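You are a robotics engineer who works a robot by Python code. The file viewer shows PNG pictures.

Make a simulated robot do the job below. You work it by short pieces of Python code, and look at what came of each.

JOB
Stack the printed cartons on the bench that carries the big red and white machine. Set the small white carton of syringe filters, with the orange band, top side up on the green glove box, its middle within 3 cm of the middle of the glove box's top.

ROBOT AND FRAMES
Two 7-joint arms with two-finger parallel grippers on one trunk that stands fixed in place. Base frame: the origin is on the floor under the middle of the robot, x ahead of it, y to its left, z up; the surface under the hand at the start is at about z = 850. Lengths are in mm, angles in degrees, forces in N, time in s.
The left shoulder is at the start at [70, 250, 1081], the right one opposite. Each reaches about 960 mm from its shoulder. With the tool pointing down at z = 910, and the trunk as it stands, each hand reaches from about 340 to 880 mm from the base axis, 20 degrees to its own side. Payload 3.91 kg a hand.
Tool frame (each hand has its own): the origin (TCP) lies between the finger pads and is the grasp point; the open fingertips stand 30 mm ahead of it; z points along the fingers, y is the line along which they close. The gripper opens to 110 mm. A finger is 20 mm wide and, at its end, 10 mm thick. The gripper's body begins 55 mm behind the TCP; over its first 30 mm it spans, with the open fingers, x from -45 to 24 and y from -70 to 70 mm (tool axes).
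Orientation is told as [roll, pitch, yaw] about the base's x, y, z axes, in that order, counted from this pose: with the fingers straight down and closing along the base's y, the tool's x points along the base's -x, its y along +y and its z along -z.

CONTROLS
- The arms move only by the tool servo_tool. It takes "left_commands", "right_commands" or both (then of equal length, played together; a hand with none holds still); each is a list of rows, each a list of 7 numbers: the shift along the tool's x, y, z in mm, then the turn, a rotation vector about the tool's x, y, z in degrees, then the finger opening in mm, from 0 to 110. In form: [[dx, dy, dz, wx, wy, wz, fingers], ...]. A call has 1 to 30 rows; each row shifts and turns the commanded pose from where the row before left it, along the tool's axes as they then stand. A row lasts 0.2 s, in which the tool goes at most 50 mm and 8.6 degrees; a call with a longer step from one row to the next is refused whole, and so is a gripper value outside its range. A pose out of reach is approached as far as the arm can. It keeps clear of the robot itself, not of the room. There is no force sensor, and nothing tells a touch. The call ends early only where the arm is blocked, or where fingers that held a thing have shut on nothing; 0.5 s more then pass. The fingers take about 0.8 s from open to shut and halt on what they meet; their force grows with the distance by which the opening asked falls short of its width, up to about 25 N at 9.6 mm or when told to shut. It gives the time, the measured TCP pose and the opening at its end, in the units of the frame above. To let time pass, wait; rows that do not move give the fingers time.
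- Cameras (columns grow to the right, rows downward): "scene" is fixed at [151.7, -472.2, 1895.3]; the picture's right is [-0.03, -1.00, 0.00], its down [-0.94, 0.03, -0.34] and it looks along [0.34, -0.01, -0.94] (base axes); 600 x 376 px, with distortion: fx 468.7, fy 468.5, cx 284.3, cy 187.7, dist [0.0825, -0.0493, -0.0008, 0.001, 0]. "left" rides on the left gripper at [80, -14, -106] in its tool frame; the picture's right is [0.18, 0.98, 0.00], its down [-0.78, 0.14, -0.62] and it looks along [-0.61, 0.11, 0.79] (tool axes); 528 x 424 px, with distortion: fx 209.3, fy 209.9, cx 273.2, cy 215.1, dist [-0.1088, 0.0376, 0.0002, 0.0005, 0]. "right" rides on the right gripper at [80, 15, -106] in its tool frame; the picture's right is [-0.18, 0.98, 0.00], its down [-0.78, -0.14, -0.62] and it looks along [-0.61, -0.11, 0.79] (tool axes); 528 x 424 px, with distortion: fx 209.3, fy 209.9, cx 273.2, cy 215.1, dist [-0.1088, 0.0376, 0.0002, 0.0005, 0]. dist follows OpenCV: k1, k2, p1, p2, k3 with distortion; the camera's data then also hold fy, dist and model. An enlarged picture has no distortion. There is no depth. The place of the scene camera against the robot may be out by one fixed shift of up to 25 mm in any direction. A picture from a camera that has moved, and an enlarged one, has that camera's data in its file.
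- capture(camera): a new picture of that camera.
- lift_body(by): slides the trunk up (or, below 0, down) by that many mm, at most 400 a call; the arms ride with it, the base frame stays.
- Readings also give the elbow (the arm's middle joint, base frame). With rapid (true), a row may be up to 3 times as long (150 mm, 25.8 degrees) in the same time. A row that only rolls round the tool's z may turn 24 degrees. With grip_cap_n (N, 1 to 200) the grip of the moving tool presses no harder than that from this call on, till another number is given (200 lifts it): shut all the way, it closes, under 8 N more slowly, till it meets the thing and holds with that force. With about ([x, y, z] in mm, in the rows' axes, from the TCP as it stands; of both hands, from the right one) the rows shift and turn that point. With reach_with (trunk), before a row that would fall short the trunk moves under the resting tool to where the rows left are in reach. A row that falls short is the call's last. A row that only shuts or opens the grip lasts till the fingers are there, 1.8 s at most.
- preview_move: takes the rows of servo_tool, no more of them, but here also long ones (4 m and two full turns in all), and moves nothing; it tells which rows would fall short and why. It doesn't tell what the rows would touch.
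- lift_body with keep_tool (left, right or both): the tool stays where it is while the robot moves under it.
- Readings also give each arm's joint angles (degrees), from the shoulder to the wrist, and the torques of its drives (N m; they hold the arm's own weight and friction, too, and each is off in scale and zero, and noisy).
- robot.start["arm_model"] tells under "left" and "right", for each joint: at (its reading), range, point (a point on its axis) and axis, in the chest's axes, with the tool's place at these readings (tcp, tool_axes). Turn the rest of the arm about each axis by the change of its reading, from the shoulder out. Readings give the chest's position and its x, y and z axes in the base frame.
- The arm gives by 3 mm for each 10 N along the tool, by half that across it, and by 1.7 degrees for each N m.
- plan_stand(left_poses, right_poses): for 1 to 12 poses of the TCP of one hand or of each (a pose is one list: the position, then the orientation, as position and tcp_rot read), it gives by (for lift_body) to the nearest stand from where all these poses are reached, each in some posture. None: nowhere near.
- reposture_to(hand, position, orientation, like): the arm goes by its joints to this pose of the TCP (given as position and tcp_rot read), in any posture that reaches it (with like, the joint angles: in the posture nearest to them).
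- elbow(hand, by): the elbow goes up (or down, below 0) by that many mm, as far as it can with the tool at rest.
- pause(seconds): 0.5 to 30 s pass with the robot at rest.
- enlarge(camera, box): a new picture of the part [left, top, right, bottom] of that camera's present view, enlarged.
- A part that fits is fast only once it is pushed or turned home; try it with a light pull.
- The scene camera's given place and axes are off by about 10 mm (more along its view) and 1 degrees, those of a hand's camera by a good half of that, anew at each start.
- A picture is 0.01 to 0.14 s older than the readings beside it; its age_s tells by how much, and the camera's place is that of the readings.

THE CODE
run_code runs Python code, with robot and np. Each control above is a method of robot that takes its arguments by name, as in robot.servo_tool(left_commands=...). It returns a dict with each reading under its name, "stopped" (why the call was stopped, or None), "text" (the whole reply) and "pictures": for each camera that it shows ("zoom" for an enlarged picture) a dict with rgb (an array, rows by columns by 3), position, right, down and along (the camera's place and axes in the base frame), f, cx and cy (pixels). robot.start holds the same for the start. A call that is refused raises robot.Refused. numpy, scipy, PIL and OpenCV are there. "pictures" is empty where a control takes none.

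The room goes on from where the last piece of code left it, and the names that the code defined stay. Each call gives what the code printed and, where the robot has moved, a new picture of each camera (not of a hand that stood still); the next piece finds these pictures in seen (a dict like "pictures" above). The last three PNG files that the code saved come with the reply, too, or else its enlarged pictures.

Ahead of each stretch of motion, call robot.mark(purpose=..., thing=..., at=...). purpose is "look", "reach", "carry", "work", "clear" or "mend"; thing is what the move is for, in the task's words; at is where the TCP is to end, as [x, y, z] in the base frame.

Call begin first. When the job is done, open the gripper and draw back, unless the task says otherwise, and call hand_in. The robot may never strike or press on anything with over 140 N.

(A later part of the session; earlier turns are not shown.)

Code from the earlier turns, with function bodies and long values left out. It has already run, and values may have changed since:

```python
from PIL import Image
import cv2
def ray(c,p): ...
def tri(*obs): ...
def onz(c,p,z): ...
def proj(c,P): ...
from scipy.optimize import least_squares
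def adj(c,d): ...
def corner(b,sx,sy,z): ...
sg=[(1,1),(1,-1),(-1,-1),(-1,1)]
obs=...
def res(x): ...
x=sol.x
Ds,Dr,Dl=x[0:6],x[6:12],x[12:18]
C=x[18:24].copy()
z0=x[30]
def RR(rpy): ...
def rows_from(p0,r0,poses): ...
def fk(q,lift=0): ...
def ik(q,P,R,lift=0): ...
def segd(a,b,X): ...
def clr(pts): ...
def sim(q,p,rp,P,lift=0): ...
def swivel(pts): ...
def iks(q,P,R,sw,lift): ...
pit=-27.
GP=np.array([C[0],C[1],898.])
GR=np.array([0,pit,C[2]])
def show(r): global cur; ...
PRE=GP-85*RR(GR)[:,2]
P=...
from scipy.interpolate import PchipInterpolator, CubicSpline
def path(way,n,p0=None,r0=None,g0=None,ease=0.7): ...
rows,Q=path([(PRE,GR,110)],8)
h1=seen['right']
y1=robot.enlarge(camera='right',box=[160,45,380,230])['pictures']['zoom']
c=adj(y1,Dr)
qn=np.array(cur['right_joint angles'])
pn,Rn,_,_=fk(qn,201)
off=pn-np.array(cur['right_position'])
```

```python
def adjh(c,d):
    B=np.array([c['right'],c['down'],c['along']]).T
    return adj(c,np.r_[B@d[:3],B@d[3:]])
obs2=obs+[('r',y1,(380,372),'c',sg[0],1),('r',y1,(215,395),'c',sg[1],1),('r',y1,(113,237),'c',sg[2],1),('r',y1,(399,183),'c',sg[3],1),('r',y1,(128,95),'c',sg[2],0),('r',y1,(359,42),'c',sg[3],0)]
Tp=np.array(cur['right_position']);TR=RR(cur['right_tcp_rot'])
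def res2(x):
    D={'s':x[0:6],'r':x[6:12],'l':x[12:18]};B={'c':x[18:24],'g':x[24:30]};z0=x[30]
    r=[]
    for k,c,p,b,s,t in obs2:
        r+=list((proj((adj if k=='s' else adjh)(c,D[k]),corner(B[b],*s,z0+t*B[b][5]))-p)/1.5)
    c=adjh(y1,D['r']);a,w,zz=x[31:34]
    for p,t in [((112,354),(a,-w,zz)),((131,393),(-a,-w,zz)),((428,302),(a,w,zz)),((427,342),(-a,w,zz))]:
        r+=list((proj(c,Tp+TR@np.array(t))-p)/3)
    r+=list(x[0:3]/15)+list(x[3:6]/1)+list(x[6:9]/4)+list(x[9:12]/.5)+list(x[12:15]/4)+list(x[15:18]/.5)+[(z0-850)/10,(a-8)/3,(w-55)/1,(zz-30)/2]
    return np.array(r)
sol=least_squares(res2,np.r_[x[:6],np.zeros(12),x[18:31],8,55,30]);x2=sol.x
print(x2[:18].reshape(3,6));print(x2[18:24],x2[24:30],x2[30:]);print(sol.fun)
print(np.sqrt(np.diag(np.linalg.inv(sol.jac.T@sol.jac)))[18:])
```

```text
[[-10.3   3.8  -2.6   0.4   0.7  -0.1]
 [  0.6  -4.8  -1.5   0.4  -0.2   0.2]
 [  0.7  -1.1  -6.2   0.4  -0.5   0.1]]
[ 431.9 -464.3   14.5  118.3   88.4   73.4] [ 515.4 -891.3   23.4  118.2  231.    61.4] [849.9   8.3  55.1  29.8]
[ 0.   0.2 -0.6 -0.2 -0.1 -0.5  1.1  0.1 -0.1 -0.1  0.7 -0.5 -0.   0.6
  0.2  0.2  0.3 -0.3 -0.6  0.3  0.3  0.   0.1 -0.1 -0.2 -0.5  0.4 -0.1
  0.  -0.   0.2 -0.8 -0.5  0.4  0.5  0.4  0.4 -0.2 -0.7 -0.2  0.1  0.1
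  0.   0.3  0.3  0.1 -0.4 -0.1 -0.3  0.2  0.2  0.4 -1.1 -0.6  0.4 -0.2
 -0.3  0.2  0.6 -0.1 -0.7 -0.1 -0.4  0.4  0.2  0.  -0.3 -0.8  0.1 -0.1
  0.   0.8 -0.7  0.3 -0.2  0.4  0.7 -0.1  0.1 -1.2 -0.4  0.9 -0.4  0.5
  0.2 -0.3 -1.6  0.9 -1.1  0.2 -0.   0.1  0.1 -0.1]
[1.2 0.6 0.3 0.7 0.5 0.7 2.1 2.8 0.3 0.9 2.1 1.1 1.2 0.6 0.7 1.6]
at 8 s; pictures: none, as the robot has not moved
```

```python
Ds,Dr,Dl=x2[0:6],x2[6:12],x2[12:18];C=x2[18:24].copy();G=x2[24:30].copy();z0=x2[30]
GP=np.array([C[0],C[1],900.]);GR=np.array([0,pit,C[2]]);PR=np.array([0,pit,G[2]-90]);PP=np.array([G[0],G[1],900+G[5]])
for sw in(47,48,49,50,52):
    q,e=iks(qn,pn,Rn,sw,201);print('sw',sw,q,fk(q,201)[2][3])
    sim(q,pn,cur['right_tcp_rot'],[(GP+off,GR,110),(GP+off+[0,0,45],GR,110),([455,-620,1000]+off,[0,pit,-22],110),([485,-810,1005]+off,[0,pit,-60],110),(PP+off+[0,0,25],PR,110),(PP+off,PR,110),(PP+off-130*RR(PR)[:,2],PR,110)],201)
```

```text
sw 47 [ -9.6 114.6 -35.2 128.8  47.6 -17.6  52.6] [ 112.5 -619.3 1434.8]
[ 429.2 -462.4  904.5] [-28.   93.7 -11.7 120.6  50.2 -31.1  38. ] elbow [  97.8 -650.4 1293.6] clr 87
[ 429.2 -462.4  949.5] [-20.1 105.5 -20.8 124.2  51.9 -25.   45.8] elbow [ 122.3 -638.3 1371.2] clr 95
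[ 452.4 -618.  1004.5] [ -9.  114.5 -31.6 112.1  67.2 -25.7  63.2] elbow [ 111.7 -619.3 1435.1] clr 148
[ 482.4 -808.  1009.5] [-27.  105.8  -9.   80.   84.7 -42.   64.7] elbow [ 136.  -636.7 1368.8] clr 191
[ 512.7 -889.4  990.9] [-62.5 111.   16.   54.5 106.7 -39.5  49.9] elbow [ 210.6 -622.6 1334.7] clr 191
[ 512.7 -889.4  965.9] [-66.  114.8   9.9  52.7 117.5 -33.8  47.3] elbow [ 234.6 -612.6 1335. ] clr 190
[ 489.3 -835.2 1081.7] [-27.3 118.  -16.6  75.  105.1 -40.3  60.1] elbow [ 171.2 -606.9 1436.9] clr 207
sw 48 [-10.8 115.4 -34.7 128.8  45.9 -16.9  54.8] [ 116.6 -617.3 1438.5]
[ 429.2 -462.4  904.5] [-33.2  96.4  -8.3 120.6  48.3 -28.9  41.8] elbow [ 109.6 -648.8 1307.4] clr 98
[ 429.2 -462.4  949.5] [-21.9 106.9 -20.  124.2  50.4 -23.8  48.1] elbow [ 128.7 -635.7 1378.2] clr 104
[ 452.4 -618.  1004.5] [-10.7 115.6 -31.1 112.1  66.8 -24.4  64.6] elbow [ 117.5 -616.  1441.2] clr 152
[ 482.4 -808.  1009.5] [-28.4 108.1 -10.7  80.   87.3 -39.6  64.9] elbow [ 144.9 -632.4 1380.2] clr 195
[ 512.7 -889.4  990.9] [-62.2 111.4  14.6  54.5 108.  -39.   49.7] elbow [ 212.8 -621.5 1336.8] clr 196
[ 512.7 -889.4  965.9] [-66.  114.8   9.9  52.7 117.5 -33.8  47.3] elbow [ 234.6 -612.6 1335. ] clr 192
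[ 489.3 -835.2 1081.7] [-27.3 118.  -16.6  75.  105.1 -40.2  60.1] elbow [ 171.3 -606.8 1437. ] clr 207
sw 49 [-11.9 116.1 -34.1 128.8  44.  -16.3  57.1] [ 120.7 -615.2 1442.1]
[ 429.2 -462.4  904.5] [-36.3  99.4  -7.2 120.6  45.7 -26.4  46.7] elbow [ 123.6 -646.  1322.5] clr 110
[ 429.2 -462.4  949.5] [-23.7 108.4 -19.3 124.2  48.6 -22.5  51. ] elbow [ 135.8 -632.6 1385.7] clr 115
[ 452.4 -618.  1004.5] [-12.6 117.1 -30.6 112.1  66.3 -22.7  66.4] elbow [ 124.9 -611.8 1448.5] clr 156
[ 482.4 -808.  1009.5] [-30.  110.6 -12.5  80.   90.4 -36.7  65. ] elbow [ 155.6 -626.8 1392.3] clr 199
[ 512.7 -889.4  990.9] [-61.7 112.1  12.9  54.5 109.5 -38.3  49.3] elbow [ 215.6 -620.  1339.3] clr 199
[ 512.7 -889.4  965.9] [-66.  114.9   9.8  52.7 117.6 -33.7  47.2] elbow [ 234.7 -612.6 1335. ] clr 194
[ 489.3 -835.2 1081.7] [-27.4 118.1 -16.7  75.  105.2 -40.2  60. ] elbow [ 171.5 -606.6 1437.2] clr 207
sw 50 [-13.  116.8 -33.7 128.8  42.  -15.7  59.6] [ 124.9 -613.  1445.7]
[ 429.2 -462.4  904.5] [-38.  101.9  -7.2 120.6  42.9 -24.6  51.2] elbow [ 135.4 -642.9 1334.4] clr 120
[ 429.2 -462.4  949.5] [-25.4 110.  -18.8 124.2  46.3 -21.2  54.3] elbow [ 143.5 -629.  1393.5] clr 124
[ 452.4 -618.  1004.5] [-14.8 118.8 -30.2 112.1  65.3 -20.7  68.8] elbow [ 134.1 -606.3 1456.9] clr 161
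[ 482.4 -808.  1009.5] [-31.8 113.5 -14.6  80.   94.2 -33.5  64.8] elbow [ 168.5 -619.7 1405.1] clr 204
[ 512.7 -889.4  990.9] [-61.3 112.9  10.8  54.5 111.6 -37.5  48.8] elbow [ 219.2 -618.1 1342.5] clr 202
[ 512.7 -889.4  965.9] [-66.  114.9   9.7  52.7 117.8 -33.7  47.2] elbow [ 235.1 -612.4 1335.2] clr 196
[ 489.3 -835.2 1081.7] [-27.5 118.3 -16.9  75.  105.6 -40.   60. ] elbow [ 172.3 -606.1 1438. ] clr 207
sw 52 [-15.1 118.2 -32.8 128.8  37.4 -14.5  65.1] [ 133.3 -608.5 1452.6]
[ 429.2 -462.4  904.5] [-40.2 105.8  -7.7 120.6  37.5 -21.8  59.3] elbow [ 154.1 -636.6 1352. ] clr 135
[ 429.2 -462.4  949.5] [-28.1 113.  -18.2 124.2  41.1 -18.8  61.5] elbow [ 158.  -621.6 1407.3] clr 138
[ 452.4 -618.  1004.5] [-19.1 122.6 -29.8 112.1  61.9 -16.5  75.3] elbow [ 154.4 -593.3 1473.5] clr 170
[ 482.4 -808.  1009.5] [-36.  119.7 -19.1  80.  103.9 -26.6  62.6] elbow [ 198.9 -601.5 1428.3] clr 214
[ 512.7 -889.4  990.9] [-60.5 115.1   5.6  54.5 117.4 -35.3  47.1] elbow [ 229.2 -612.5 1350.3] clr 211
[ 512.7 -889.4  965.9] [-66.  115.7   7.7  52.7 120.1 -32.9  46.4] elbow [ 239.1 -610.3 1336.8] clr 203
[ 489.3 -835.2 1081.7] [-28.8 120.3 -18.7  75.  109.3 -37.8  58.8] elbow [ 181.6 -599.5 1446.3] clr 211
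at 8 s; pictures: none, as the robot has not moved
```

```python
robot.mark(purpose='reach',thing='small white carton of syringe filters',at=[float(v) for v in GP])
show(robot.elbow(hand='right',by=30))
if cur['right_elbow'][2]>1440:
    rows,Q=path([(GP,GR,110)],6)
    show(robot.servo_tool(right_commands=rows))
```

```text
None 8.4 [399.9, -475.7, 975.1] [-0.3, -26.8, 14.9] 110.0 [-13.9 117.8 -33.3 128.8  39.9 -15.   62.2] elbow [126.5, -609.1, 1448.8] lift 198 sw 51 clr 165
None 10.2 [431.7, -464.0, 901.0] [0.3, -27.3, 14.6] 110.0 [-38.8 105.   -8.5 120.5  38.3 -21.8  57.6] elbow [145.2, -638.3, 1347.7] lift 199 sw 41 clr 130
at 10 s; pictures: scene, right
```

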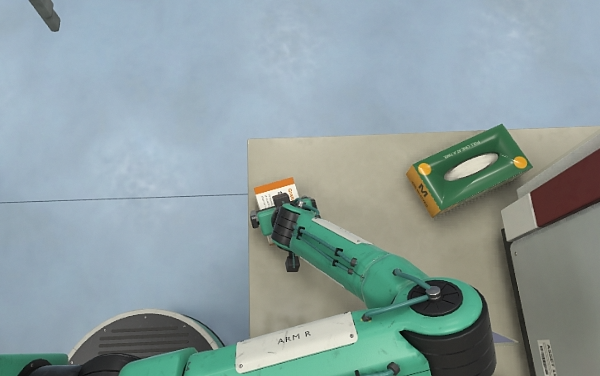

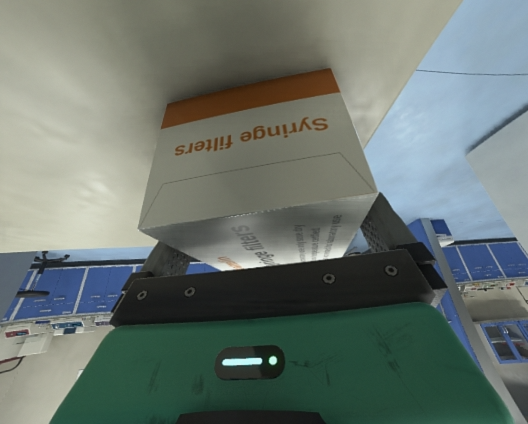

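```python
c=adjh(seen['right'],Dr)
for s in sg[2:]: print(s,proj(c,corner(C,*s,z0+C[5])),proj(c,corner(C,*s,z0)))
show(robot.servo_tool(right_commands=[[0,0,0,0,0,0,0]],grip_cap_n=16))
grasp=cur
```

```text
(-1, -1) [139.7 231. ] [167.8 104.2]
(-1, 1) [383.4 193.8] [333.2  67.8]
None 12.2 [432.6, -463.8, 901.3] [0.1, -27.1, 14.8] 89.8 [-39.6 105.2  -7.7 120.5  38.5 -22.1  57.5] elbow [150.0, -638.9, 1349.8] lift 199 sw 41 clr 131
at 12 s; pictures: scene, right
```

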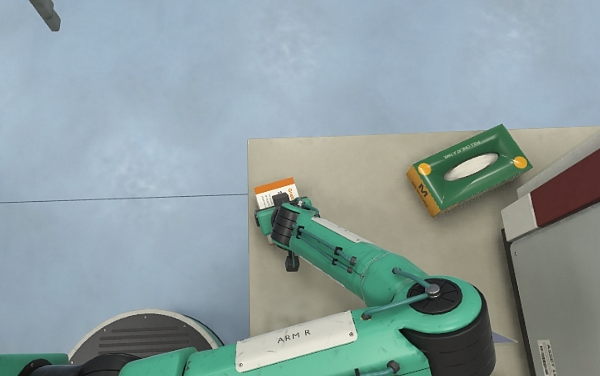

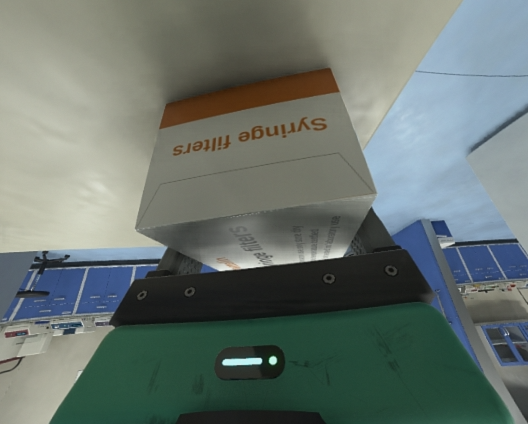

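```python
hg=seen['right']
gp=np.array(grasp['right_position'])
PP=np.array([G[0],G[1],gp[2]+G[5]]);PR=np.array([0,-27.1,G[2]-90])
robot.mark(purpose='carry',thing='small white carton of syringe filters',at=[float(v) for v in PP])
way=[(gp+[0,-2,45],[0,-27.1,14],0),([452,-600,1008],[0,-27.1,-20],0),([484,-800,1010],[0,-27.1,-59],0),(PP+[0,0,28],PR,0)]
rows,Q=path(way,22,ease=0.6);a=np.array(rows)
print(np.linalg.norm(a[:,:3],axis=1).max(),np.linalg.norm(a[:,3:6],axis=1).max())
t=robot.preview_move(right_commands=rows)['text'];print(t)
if t.startswith('every row'): show(robot.servo_tool(right_commands=rows))
```

```text
29.91745485478037 7.134666154185417
every row is in reach
stopped in row 7 (right hand): the held thing left the tool; the commanded pose is now the measured one 15.2 [441.0, -527.6, 995.1] [0.4, -27.0, -3.0] 25.6 [-15.8 119.4 -28.4 122.1  52.  -18.1  68.3] elbow [137.5, -601.0, 1457.5] lift 200 sw 51 clr 192
at 15 s; pictures: scene, right
```

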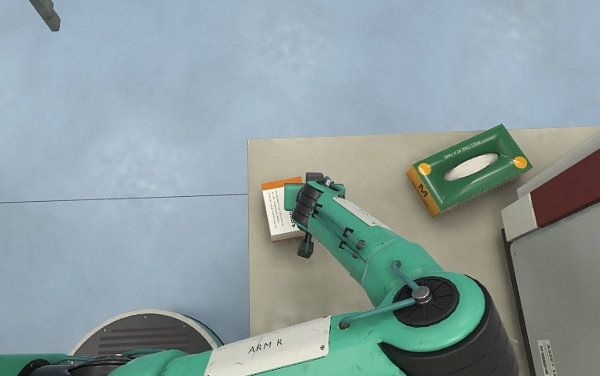

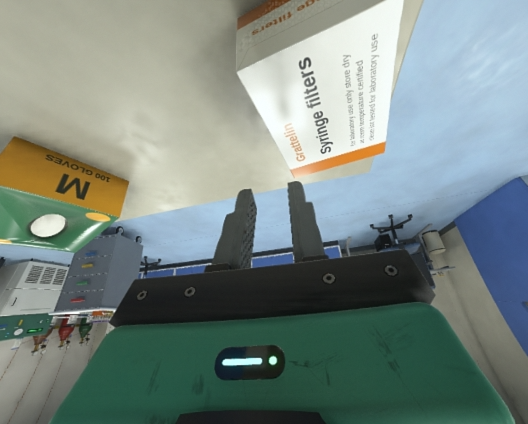

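```python
print(Q[:8]);print(grasp['right_joint torques'],cur['right_joint torques'])
h2=seen['right']
y2=robot.enlarge(camera='right',box=[200,0,440,195])['pictures']['zoom']
y3=robot.enlarge(camera='scene',box=[235,160,335,260])['pictures']['zoom']
y4=robot.enlarge(camera='left',box=[70,0,190,90])['pictures']['zoom']
```

```text
[[ 432.6 -464.   916.6    0.1  -27.1   14.7    0. ]
 [ 432.6 -464.8  935.2    0.   -27.1   14.4    0. ]
 [ 432.6 -466.5  949.6    0.   -27.1   13.8    0. ]
 [ 433.4 -472.8  961.7    0.   -27.1   11.9    0. ]
 [ 435.2 -486.1  973.9    0.   -27.1    8.3    0. ]
 [ 438.  -506.   985.4    0.   -27.1    3.1    0. ]
 [ 441.8 -531.5  995.4    0.   -27.1   -3.4    0. ]
 [ 446.  -560.1 1003.     0.   -27.1  -10.6    0. ]]
[9.44, 19.75, 7.41, 1.25, 0.01, -0.03, -0.16] [8.82, 22.68, 6.05, -2.06, -0.15, -0.04, -0.27]
at 16 s; pictures: 041_zoom.png, 042_zoom.png, 043_zoom.png
```

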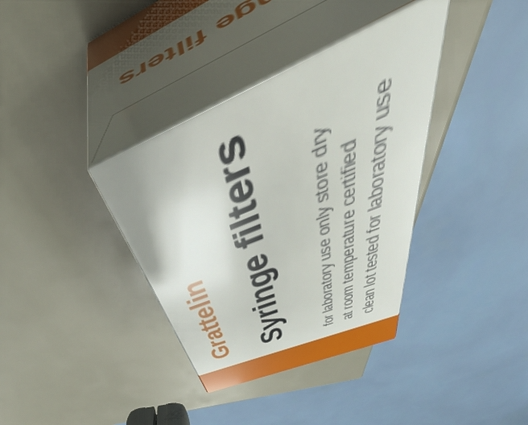

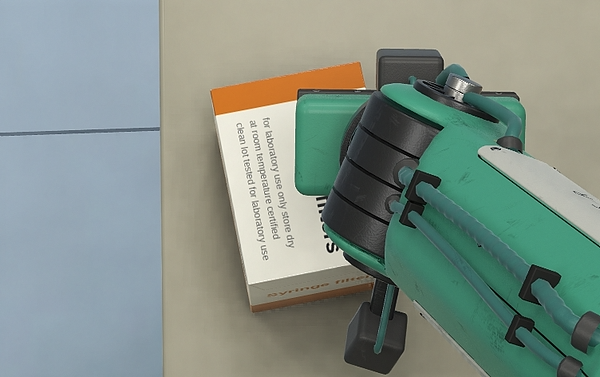

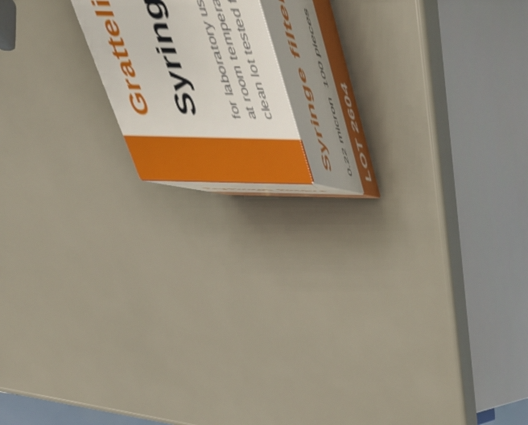

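```python
o3=[(adj(y3,Ds),(210,90),sg[0],1),(adj(y3,Ds),(359,62),sg[1],1),(adj(y3,Ds),(248,284),sg[3],1),(adj(y3,Ds),(252,314),sg[3],0),
(adjh(y2,Dr),(397,338),sg[0],1),(adjh(y2,Dr),(208,392),sg[1],1),(adjh(y2,Dr),(88,169),sg[2],1),(adjh(y2,Dr),(87,44),sg[2],0),
(adjh(y4,Dl),(312,184),sg[0],1),(adjh(y4,Dl),(141,180),sg[1],1),(adjh(y4,Dl),(380,198),sg[0],0)]
f=lambda v:np.concatenate([proj(c,corner(np.r_[v[:3],C[3:]],*s,z0+v[3]+t*C[5]))-p for c,p,s,t in o3])
s3=least_squares(f,np.r_[C[:3],0]);print(s3.x,s3.fun)
C2=np.r_[s3.x[:3],C[3:]]
GP=np.array([C2[0],C2[1],893.]);GR=np.array([0,-27.,C2[2]])
way=[([C2[0]-12,C2[1]-8,982],[0,-27,C2[2]-2],110),([C2[0]-12,C2[1]-2,958],GR,110),(GP,GR,110)]
rows,Q=path(way,11);print(Q)
qn=np.array(cur['right_joint angles']);pn,Rn,_,_=fk(qn,200);off=pn-np.array(cur['right_position'])
sim(qn,pn,cur['right_tcp_rot'],[(np.array(p)+off,r,g) for p,r,g in way],200)
y5=robot.enlarge(camera='right',box=[0,125,160,265])['pictures']['zoom']
c=adjh(y5,Dr)
for s in sg: print(s,proj(c,corner(G,*s,z0+G[5])),proj(c,corner(G,*s,z0)))
y6=robot.enlarge(camera='right',box=[190,165,350,290])['pictures']['zoom']
```

```text
[ 435.7 -476.8    9.2    1.9] [ 0.8 -2.4  0.7 -2.5  0.7 -1.   0.7 -2.8 -1.6 -0.7  0.4  0.8  1.4 -1.
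  0.2  0.4  1.  -2.8  1.  -1.2  0.7 -2.6]
[[ 437.9 -521.1  994.9    0.3  -27.    -1.5  110. ]
 [ 433.3 -511.2  993.9    0.2  -27.     0.7  110. ]
 [ 428.4 -500.2  991.3    0.1  -27.     3.2  110. ]
 [ 424.7 -490.2  986.6    0.   -27.     5.7  110. ]
 [ 423.7 -483.2  979.2    0.   -27.     7.7  110. ]
 [ 423.7 -478.9  959.9    0.   -27.     9.2  110. ]
 [ 424.6 -477.9  942.2    0.   -27.     9.2  110. ]
 [ 427.2 -477.3  925.6    0.   -27.     9.2  110. ]
 [ 430.6 -476.9  911.2    0.   -27.     9.2  110. ]
 [ 433.7 -476.8  899.9    0.   -27.     9.2  110. ]
 [ 435.7 -476.8  893.     0.   -27.     9.2  110. ]]
[ 421.6 -484.1  984.6] [-16.3 116.9 -27.8 126.6  45.7 -19.   64.7] elbow [ 135.8 -612.  1443.1] clr 179
[ 421.6 -478.1  960.6] [-19.9 112.6 -25.  125.3  43.  -20.7  62.8] elbow [ 136.9 -623.6 1413.2] clr 162
[ 433.6 -476.1  895.6] [-41.  100.4  -4.1 119.   41.1 -26.4  56. ] elbow [ 132.  -644.6 1323. ] clr 112
(1, 1) [373.2 278.4] [402.3 172.6]
(1, -1) [227.8 386.3] [258.1 302.5]
(-1, -1) [-79.2 349.5] [-16.3 246.2]
(-1, 1) [-49.8 169.5] [42.6 33.7]
at 16 s; pictures: 044_zoom.png, 045_zoom.png
```

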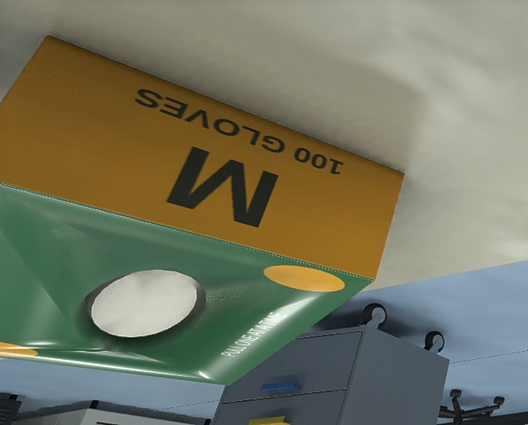

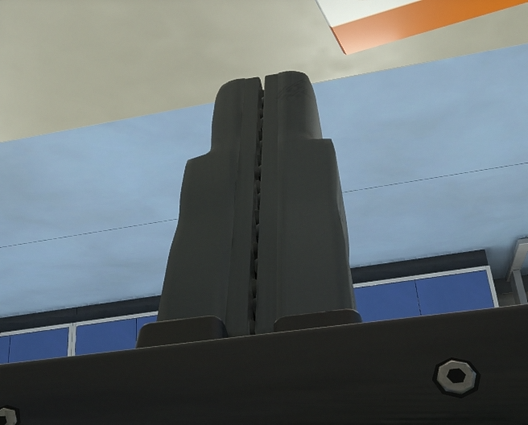

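```python
print(h2['position'],y2['position'],np.array(cur['right_position'])+RR(cur['right_tcp_rot'])@[80,15,-106], h1['position']-(Tp+TR@[80,15,-106]))
robot.mark(purpose='mend',thing='small white carton of syringe filters',at=[float(v) for v in GP])
rows,Q=path(way,13)
show(robot.servo_tool(right_commands=rows,grip_cap_n=200))
```

```text
[ 323.6 -508.4 1054.5] [ 323.2 -507.5 1053.4] [ 322.5 -507.1 1053.3] [0.9 0.3 1.4]
None 19.0 [437.3, -476.3, 891.4] [-0.2, -27.0, 9.0] 109.9 [-41.5  99.4  -3.  119.   40.9 -27.4  55.4] elbow [126.4, -648.4, 1318.6] lift 199 sw 35 clr 107
at 19 s; pictures: scene, right
```

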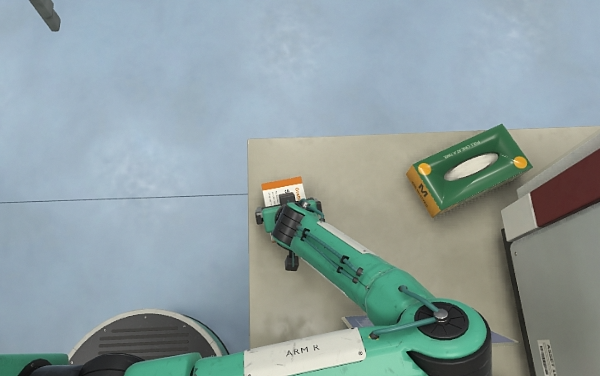

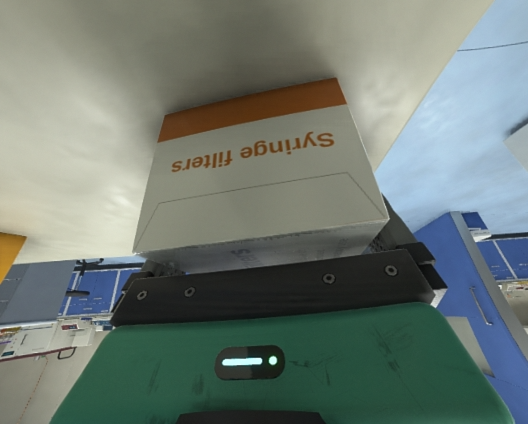

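```python
show(robot.servo_tool(right_commands=[[0,0,0,0,0,0,0],[0,0,0,0,0,0,0]]))
grasp=cur;print(cur['right_joint torques'])
hg=cur['pictures'].get('right') or robot.capture(camera='right')['pictures']['right']
Image.fromarray(hg['rgb']).save('grip.png')
gp=np.array(grasp['right_position']);gr=np.array(grasp['right_tcp_rot'])
PP=np.array([G[0],G[1],gp[2]+G[5]]);PR=np.array([gr[0],gr[1],G[2]-90])
if 80<cur['right_gripper_width']<93:
    robot.mark(purpose='carry',thing='small white carton of syringe filters',at=[float(v) for v in PP])
    rows,Q=path([(gp+[0,0,20],gr,0)],4)
    show(robot.servo_tool(right_commands=rows));print(cur['right_joint torques'])
    ha=cur['pictures'].get('right')
```

```text
None 19.9 [437.2, -476.2, 891.8] [0.1, -26.9, 9.1] 89.8 [-41.1  99.4  -3.3 119.   41.  -27.3  55.4] elbow [127.3, -648.2, 1316.7] lift 199 sw 35 clr 107
[8.63, 19.15, 7.95, 1.99, -0.03, 0.09, -0.19]
None 21.0 [435.1, -478.0, 912.4] [0.1, -26.9, 9.1] 89.8 [-31.7 102.9 -12.4 120.7  42.9 -26.   56.6] elbow [130.7, -639.3, 1345.7] lift 199 sw 38 clr 125
[8.88, 21.9, 8.1, 0.91, -0.05, 0.12, -0.2]
at 21 s; pictures: scene, right, grip.png
```

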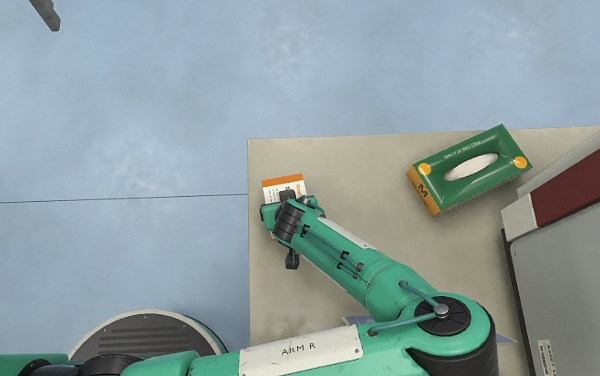

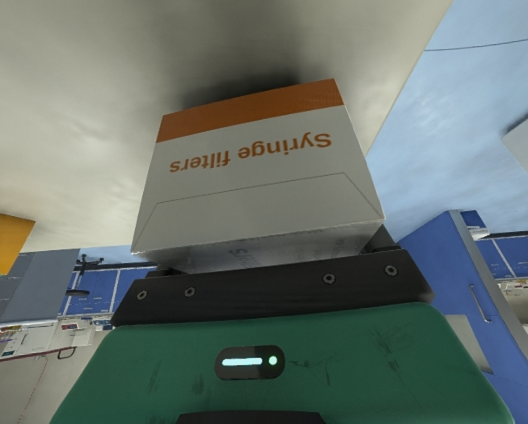

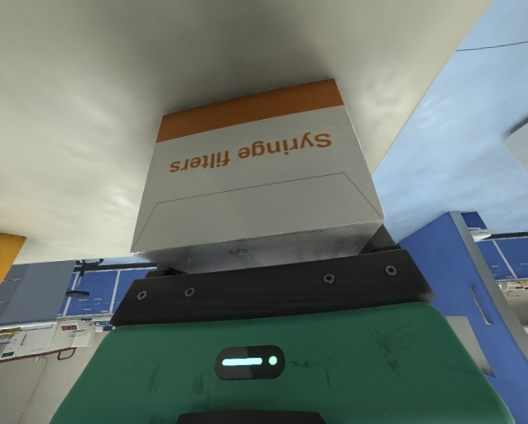

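```python
p=np.array(cur['right_position'])
way=[(p+[1,-6,40],[0.1,gr[1],7.5],0),([452,-600,994],[0.1,gr[1],-22],0),([484,-800,996],[0.1,gr[1],-59],0),(PP+[0,0,25],PR,0)]
rows,Q=path(way,28,ease=0.85);a=np.array(rows)
print(np.linalg.norm(a[:,:3],axis=1),np.linalg.norm(a[:,3:6],axis=1).max())
qn=np.array(cur['right_joint angles']);pn,Rn,_,_=fk(qn,199);off=pn-p
sim(qn,pn,cur['right_tcp_rot'],[(np.array(p)+off,r,g) for p,r,g in way],199)
t=robot.preview_move(right_commands=rows)['text'];print(t)
robot.mark(purpose='carry',thing='small white carton of syringe filters',at=[float(v) for v in PP])
if t.startswith('every row'): show(robot.servo_tool(right_commands=rows));print(cur['right_joint torques'])
```

```text
[ 5.5  9.7 12.6 11.7  8.8 11.4 14.6 17.9 20.7 22.3 22.4 21.1 21.5 22.2
 22.7 22.9 22.9 22.6 22.1 21.2 20.1 19.3 18.2 16.5 14.2 11.5  8.3  4.9] 5.476693724496827
[ 434.8 -483.4  954.7] [-22.6 110.8 -21.  123.1  46.9 -22.3  59.9] elbow [ 139.5 -627.5 1399.2] clr 131
[ 450.7 -599.4  996.3] [-14.  116.6 -29.  114.4  60.6 -24.4  72.6] elbow [ 128.6 -612.9 1442.7] clr 163
[ 482.7 -799.4  998.3] [-31.6 111.6 -12.9  81.1  90.2 -34.5  66.4] elbow [ 161.9 -624.5 1393.1] clr 195
[ 514.1 -890.7  980.4] [-64.4 112.5  14.   53.2 111.4 -37.4  48.3] elbow [ 221.1 -618.6 1331.9] clr 194
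every row is in reach
None 27.6 [516.1, -890.6, 980.2] [0.1, -27.4, -66.6] 89.8 [-62.7 111.6  14.2  54.8 107.7 -37.7  50.7] elbow [215.8, -621.0, 1336.9] lift 200 sw 50 clr 195
[13.56, 16.01, 5.53, -9.12, -0.27, 0.02, -0.21]
at 28 s; pictures: scene, right
```

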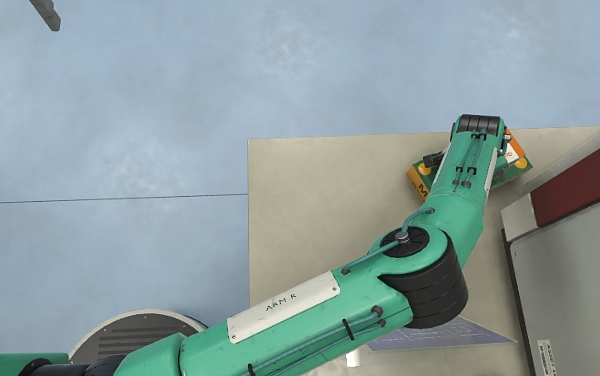

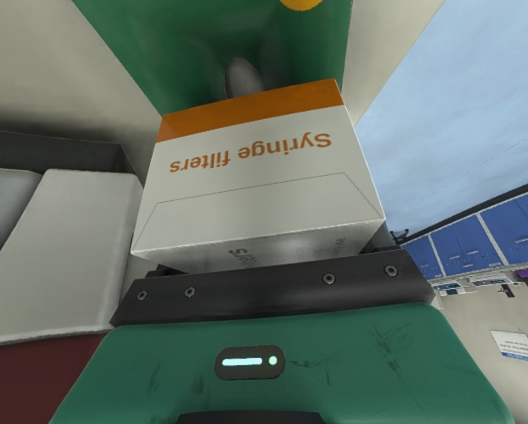

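```python
def overlay(c,boxes,name,k=2):
    im=cv2.resize(np.ascontiguousarray(c['rgb']),None,fx=k,fy=k,interpolation=cv2.INTER_CUBIC)
    for b,z,col in boxes:
        for i in range(4):
            A,B=corner(b,*sg[i],z),corner(b,*sg[(i+1)%4],z)
            for t in np.linspace(0,1,30):
                P=A+(B-A)*t
                if (P-c['position'])@c['along']>20:
                    u=(proj(c,P)+.5)*k-.5
                    if np.abs(u).max()<5000: cv2.circle(im,(int(round(u[0])),int(round(u[1]))),1,col,-1)
    Image.fromarray(im).save(name)
p=np.array(cur['right_position']);Cn=np.r_[p[:2],cur['right_tcp_rot'][2],C[3:]];zb=p[2]-(gp[2]-z0)
bx=[(G,z0+G[5],(255,0,0)),(Cn,zb,(0,0,255)),(Cn,zb+C[5],(0,255,255))]
overlay(adjh(seen['right'],Dr),bx,'o1.png')
overlay(adj(robot.enlarge(camera='scene',box=[395,105,545,230])['pictures']['zoom'],Ds),bx,'o2.png')
print(zb,z0+G[5],PP)
print(robot.preview_move(right_commands=path([(PP-[0,0,2],PR,0)],5)[0])['text'])
```

```text
938.3226084439293 911.2757732035607 [ 515.4 -891.3  953.2]
right hand would fall short: row 4, 5 (row 4: joint 1 at its end (1 is at the shoulder); short by 7.0 mm and 0.0 degrees; another posture of the arm reaches the last pose; with reach_with the robot looks for a place from which the rows are in reach)
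at 28 s; pictures: scene, o1.png, o2.png
```

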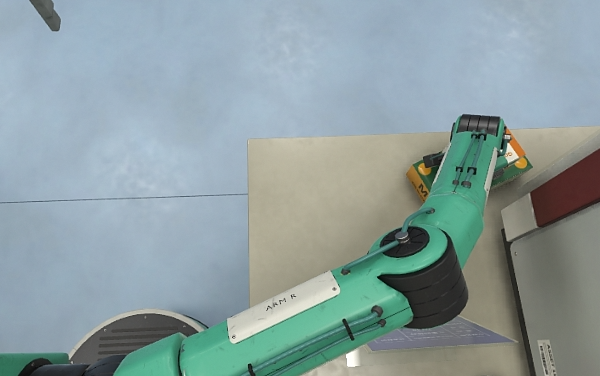

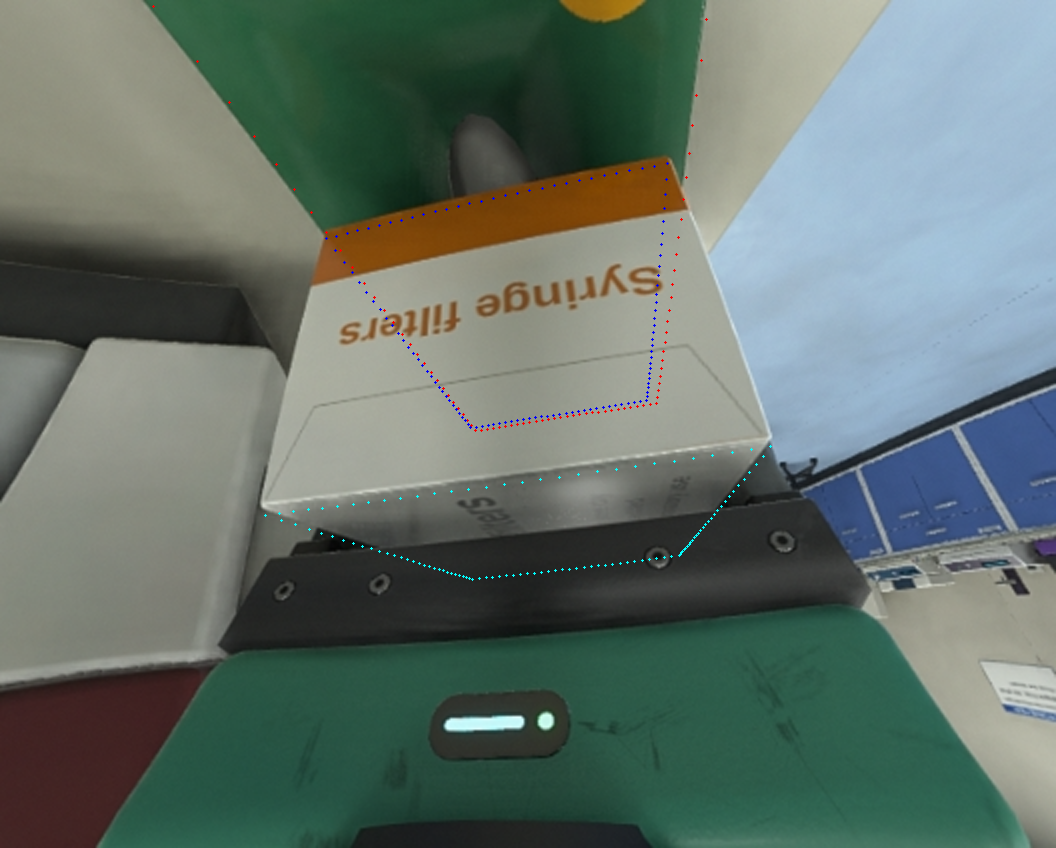

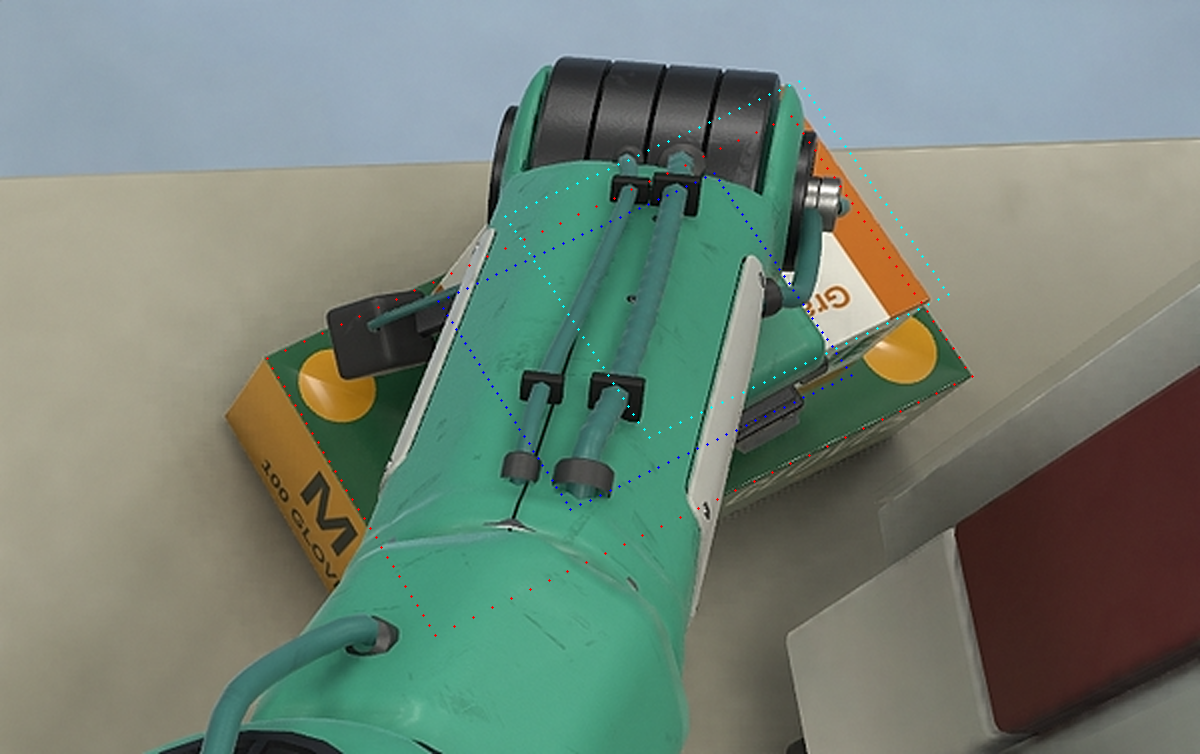

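```python
hb=seen['right']
robot.mark(purpose='carry',thing='small white carton of syringe filters',at=[float(v) for v in PP])
show(robot.lift_body(by=-28));print(cur['right_joint torques'])
y7=robot.enlarge(camera='right',box=[110,10,400,200])['pictures']['zoom']
```

```text
None 28.6 [515.7, -889.6, 954.1] [0.0, -27.4, -66.5] 89.8 [-62.4 111.6  14.   54.7 107.9 -37.9  50.4] elbow [213.6, -619.1, 1307.5] lift 172 sw 50 clr 168
[12.32, 14.57, 5.37, -7.13, 0.33, -0.23, -0.26]
at 29 s; pictures: scene, right, left, 059_zoom.png
```

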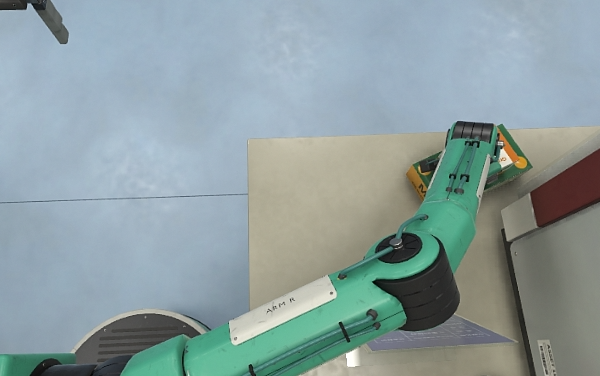

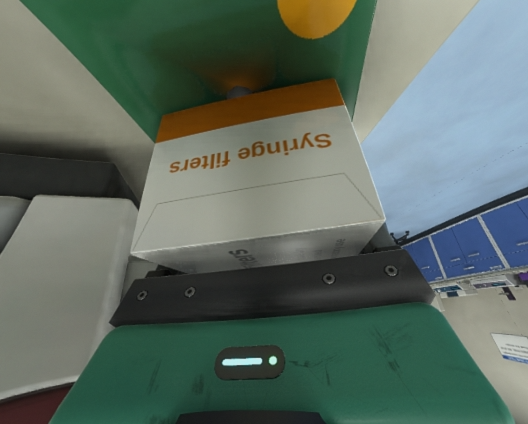

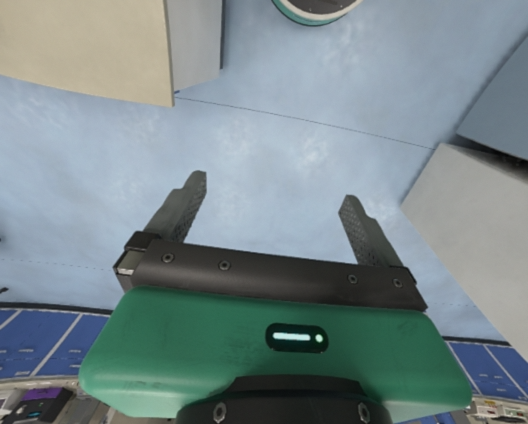

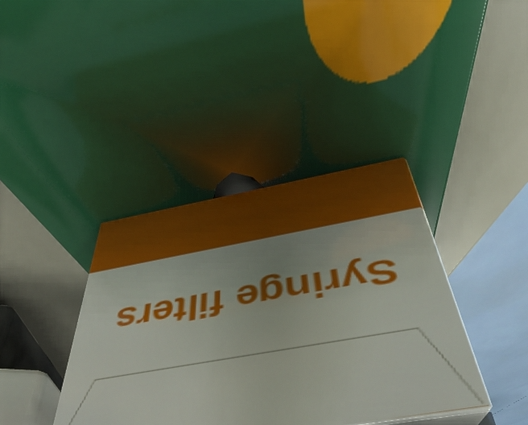

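```python
p=np.array(cur['right_position']);rp=np.array(cur['right_tcp_rot'])
E=p-150*RR(rp)[:,2]
rows=[[0,0,0,0,0,0,110]]+path([(E,rp,110)],8)[0]
t=robot.preview_move(right_commands=rows)['text'];print(t)
robot.mark(purpose='clear',thing='small white carton of syringe filters',at=[float(v) for v in E])
if t.startswith('every row'): show(robot.servo_tool(right_commands=rows))
f1=robot.enlarge(camera='scene',box=[395,105,545,230])['pictures']['zoom']
f2=robot.enlarge(camera='right',box=[140,30,380,240])['pictures']['zoom']
f3=robot.enlarge(camera='scene',box=[330,270,540,376])['pictures']['zoom']
```

```text
every row is in reach
None 31.7 [488.9, -829.7, 1085.6] [-0.1, -27.2, -66.5] 109.6 [-14.6 111.  -13.2  77.7  92.1 -52.7  62.1] elbow [125.6, -624.7, 1386.9] lift 172 sw 35 clr 222
at 32 s; pictures: scene, right, 063_zoom.png, 064_zoom.png, 065_zoom.png
```

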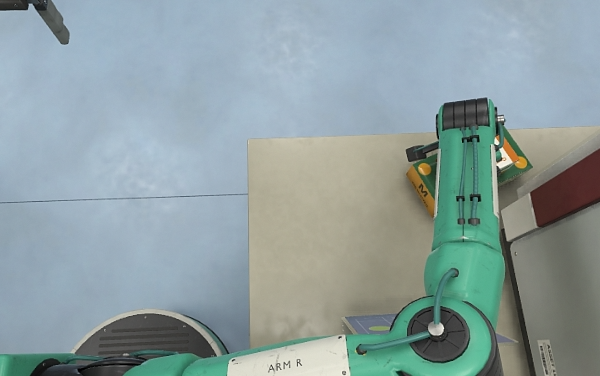

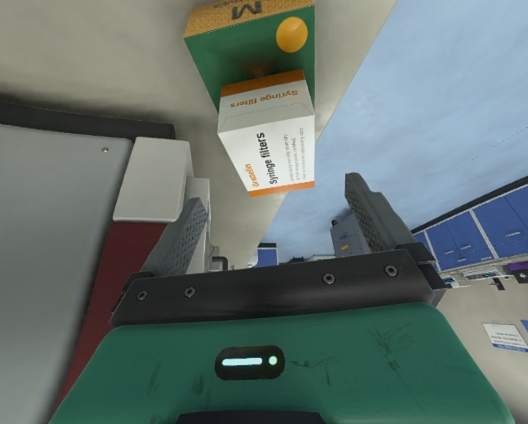

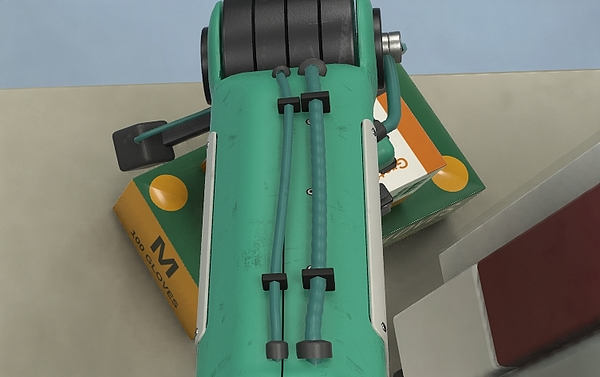

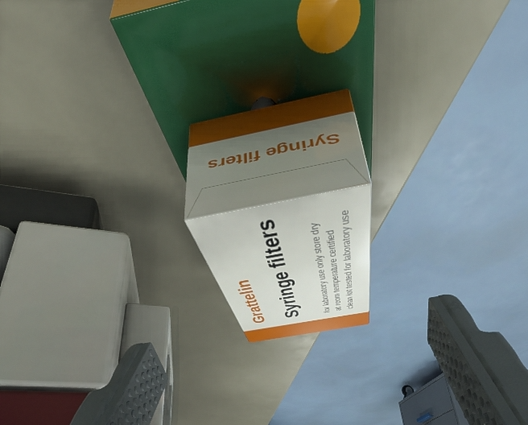

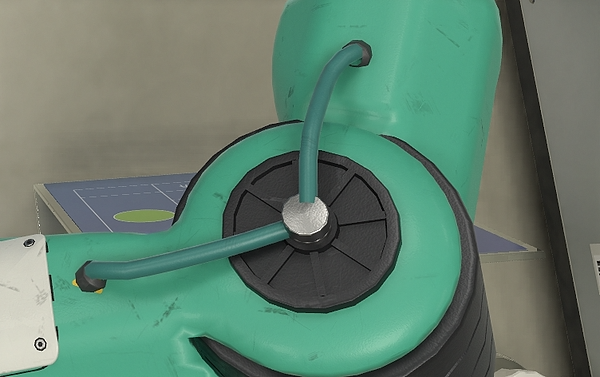

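```python
a,b=adj(f1,Ds),adjh(f2,Dr)
o3=[(a,(446,164),sg[1],1),(b,(368,323),sg[0],1),(b,(249,342),sg[1],1),(b,(185,219),sg[2],1),(b,(371,181),sg[3],1),(b,(190,124),sg[2],0),(b,(349,89),sg[3],0)]
s4=least_squares(f,[515,-891,-66,61]);print(s4.x,s4.fun,'offset',np.linalg.norm(s4.x[:2]-G[:2]))
print(proj(b,corner(G,*sg[3],z0+G[5])),'seen (110,19)')
```

```text
[ 515.3 -887.8  -66.7   63.2] [ 6.7 -1.5  0.5 -0.1  0.1 -0.4 -0.2 -1.   1.2  0.3 -0.3 -1.5 -0.3 -2.1] offset 3.4964465544877386
[107.1   8.5] seen (110,19)
at 32 s; pictures: none, as the robot has not moved
```

Request:
hand_in()

```text
Handed in.
```

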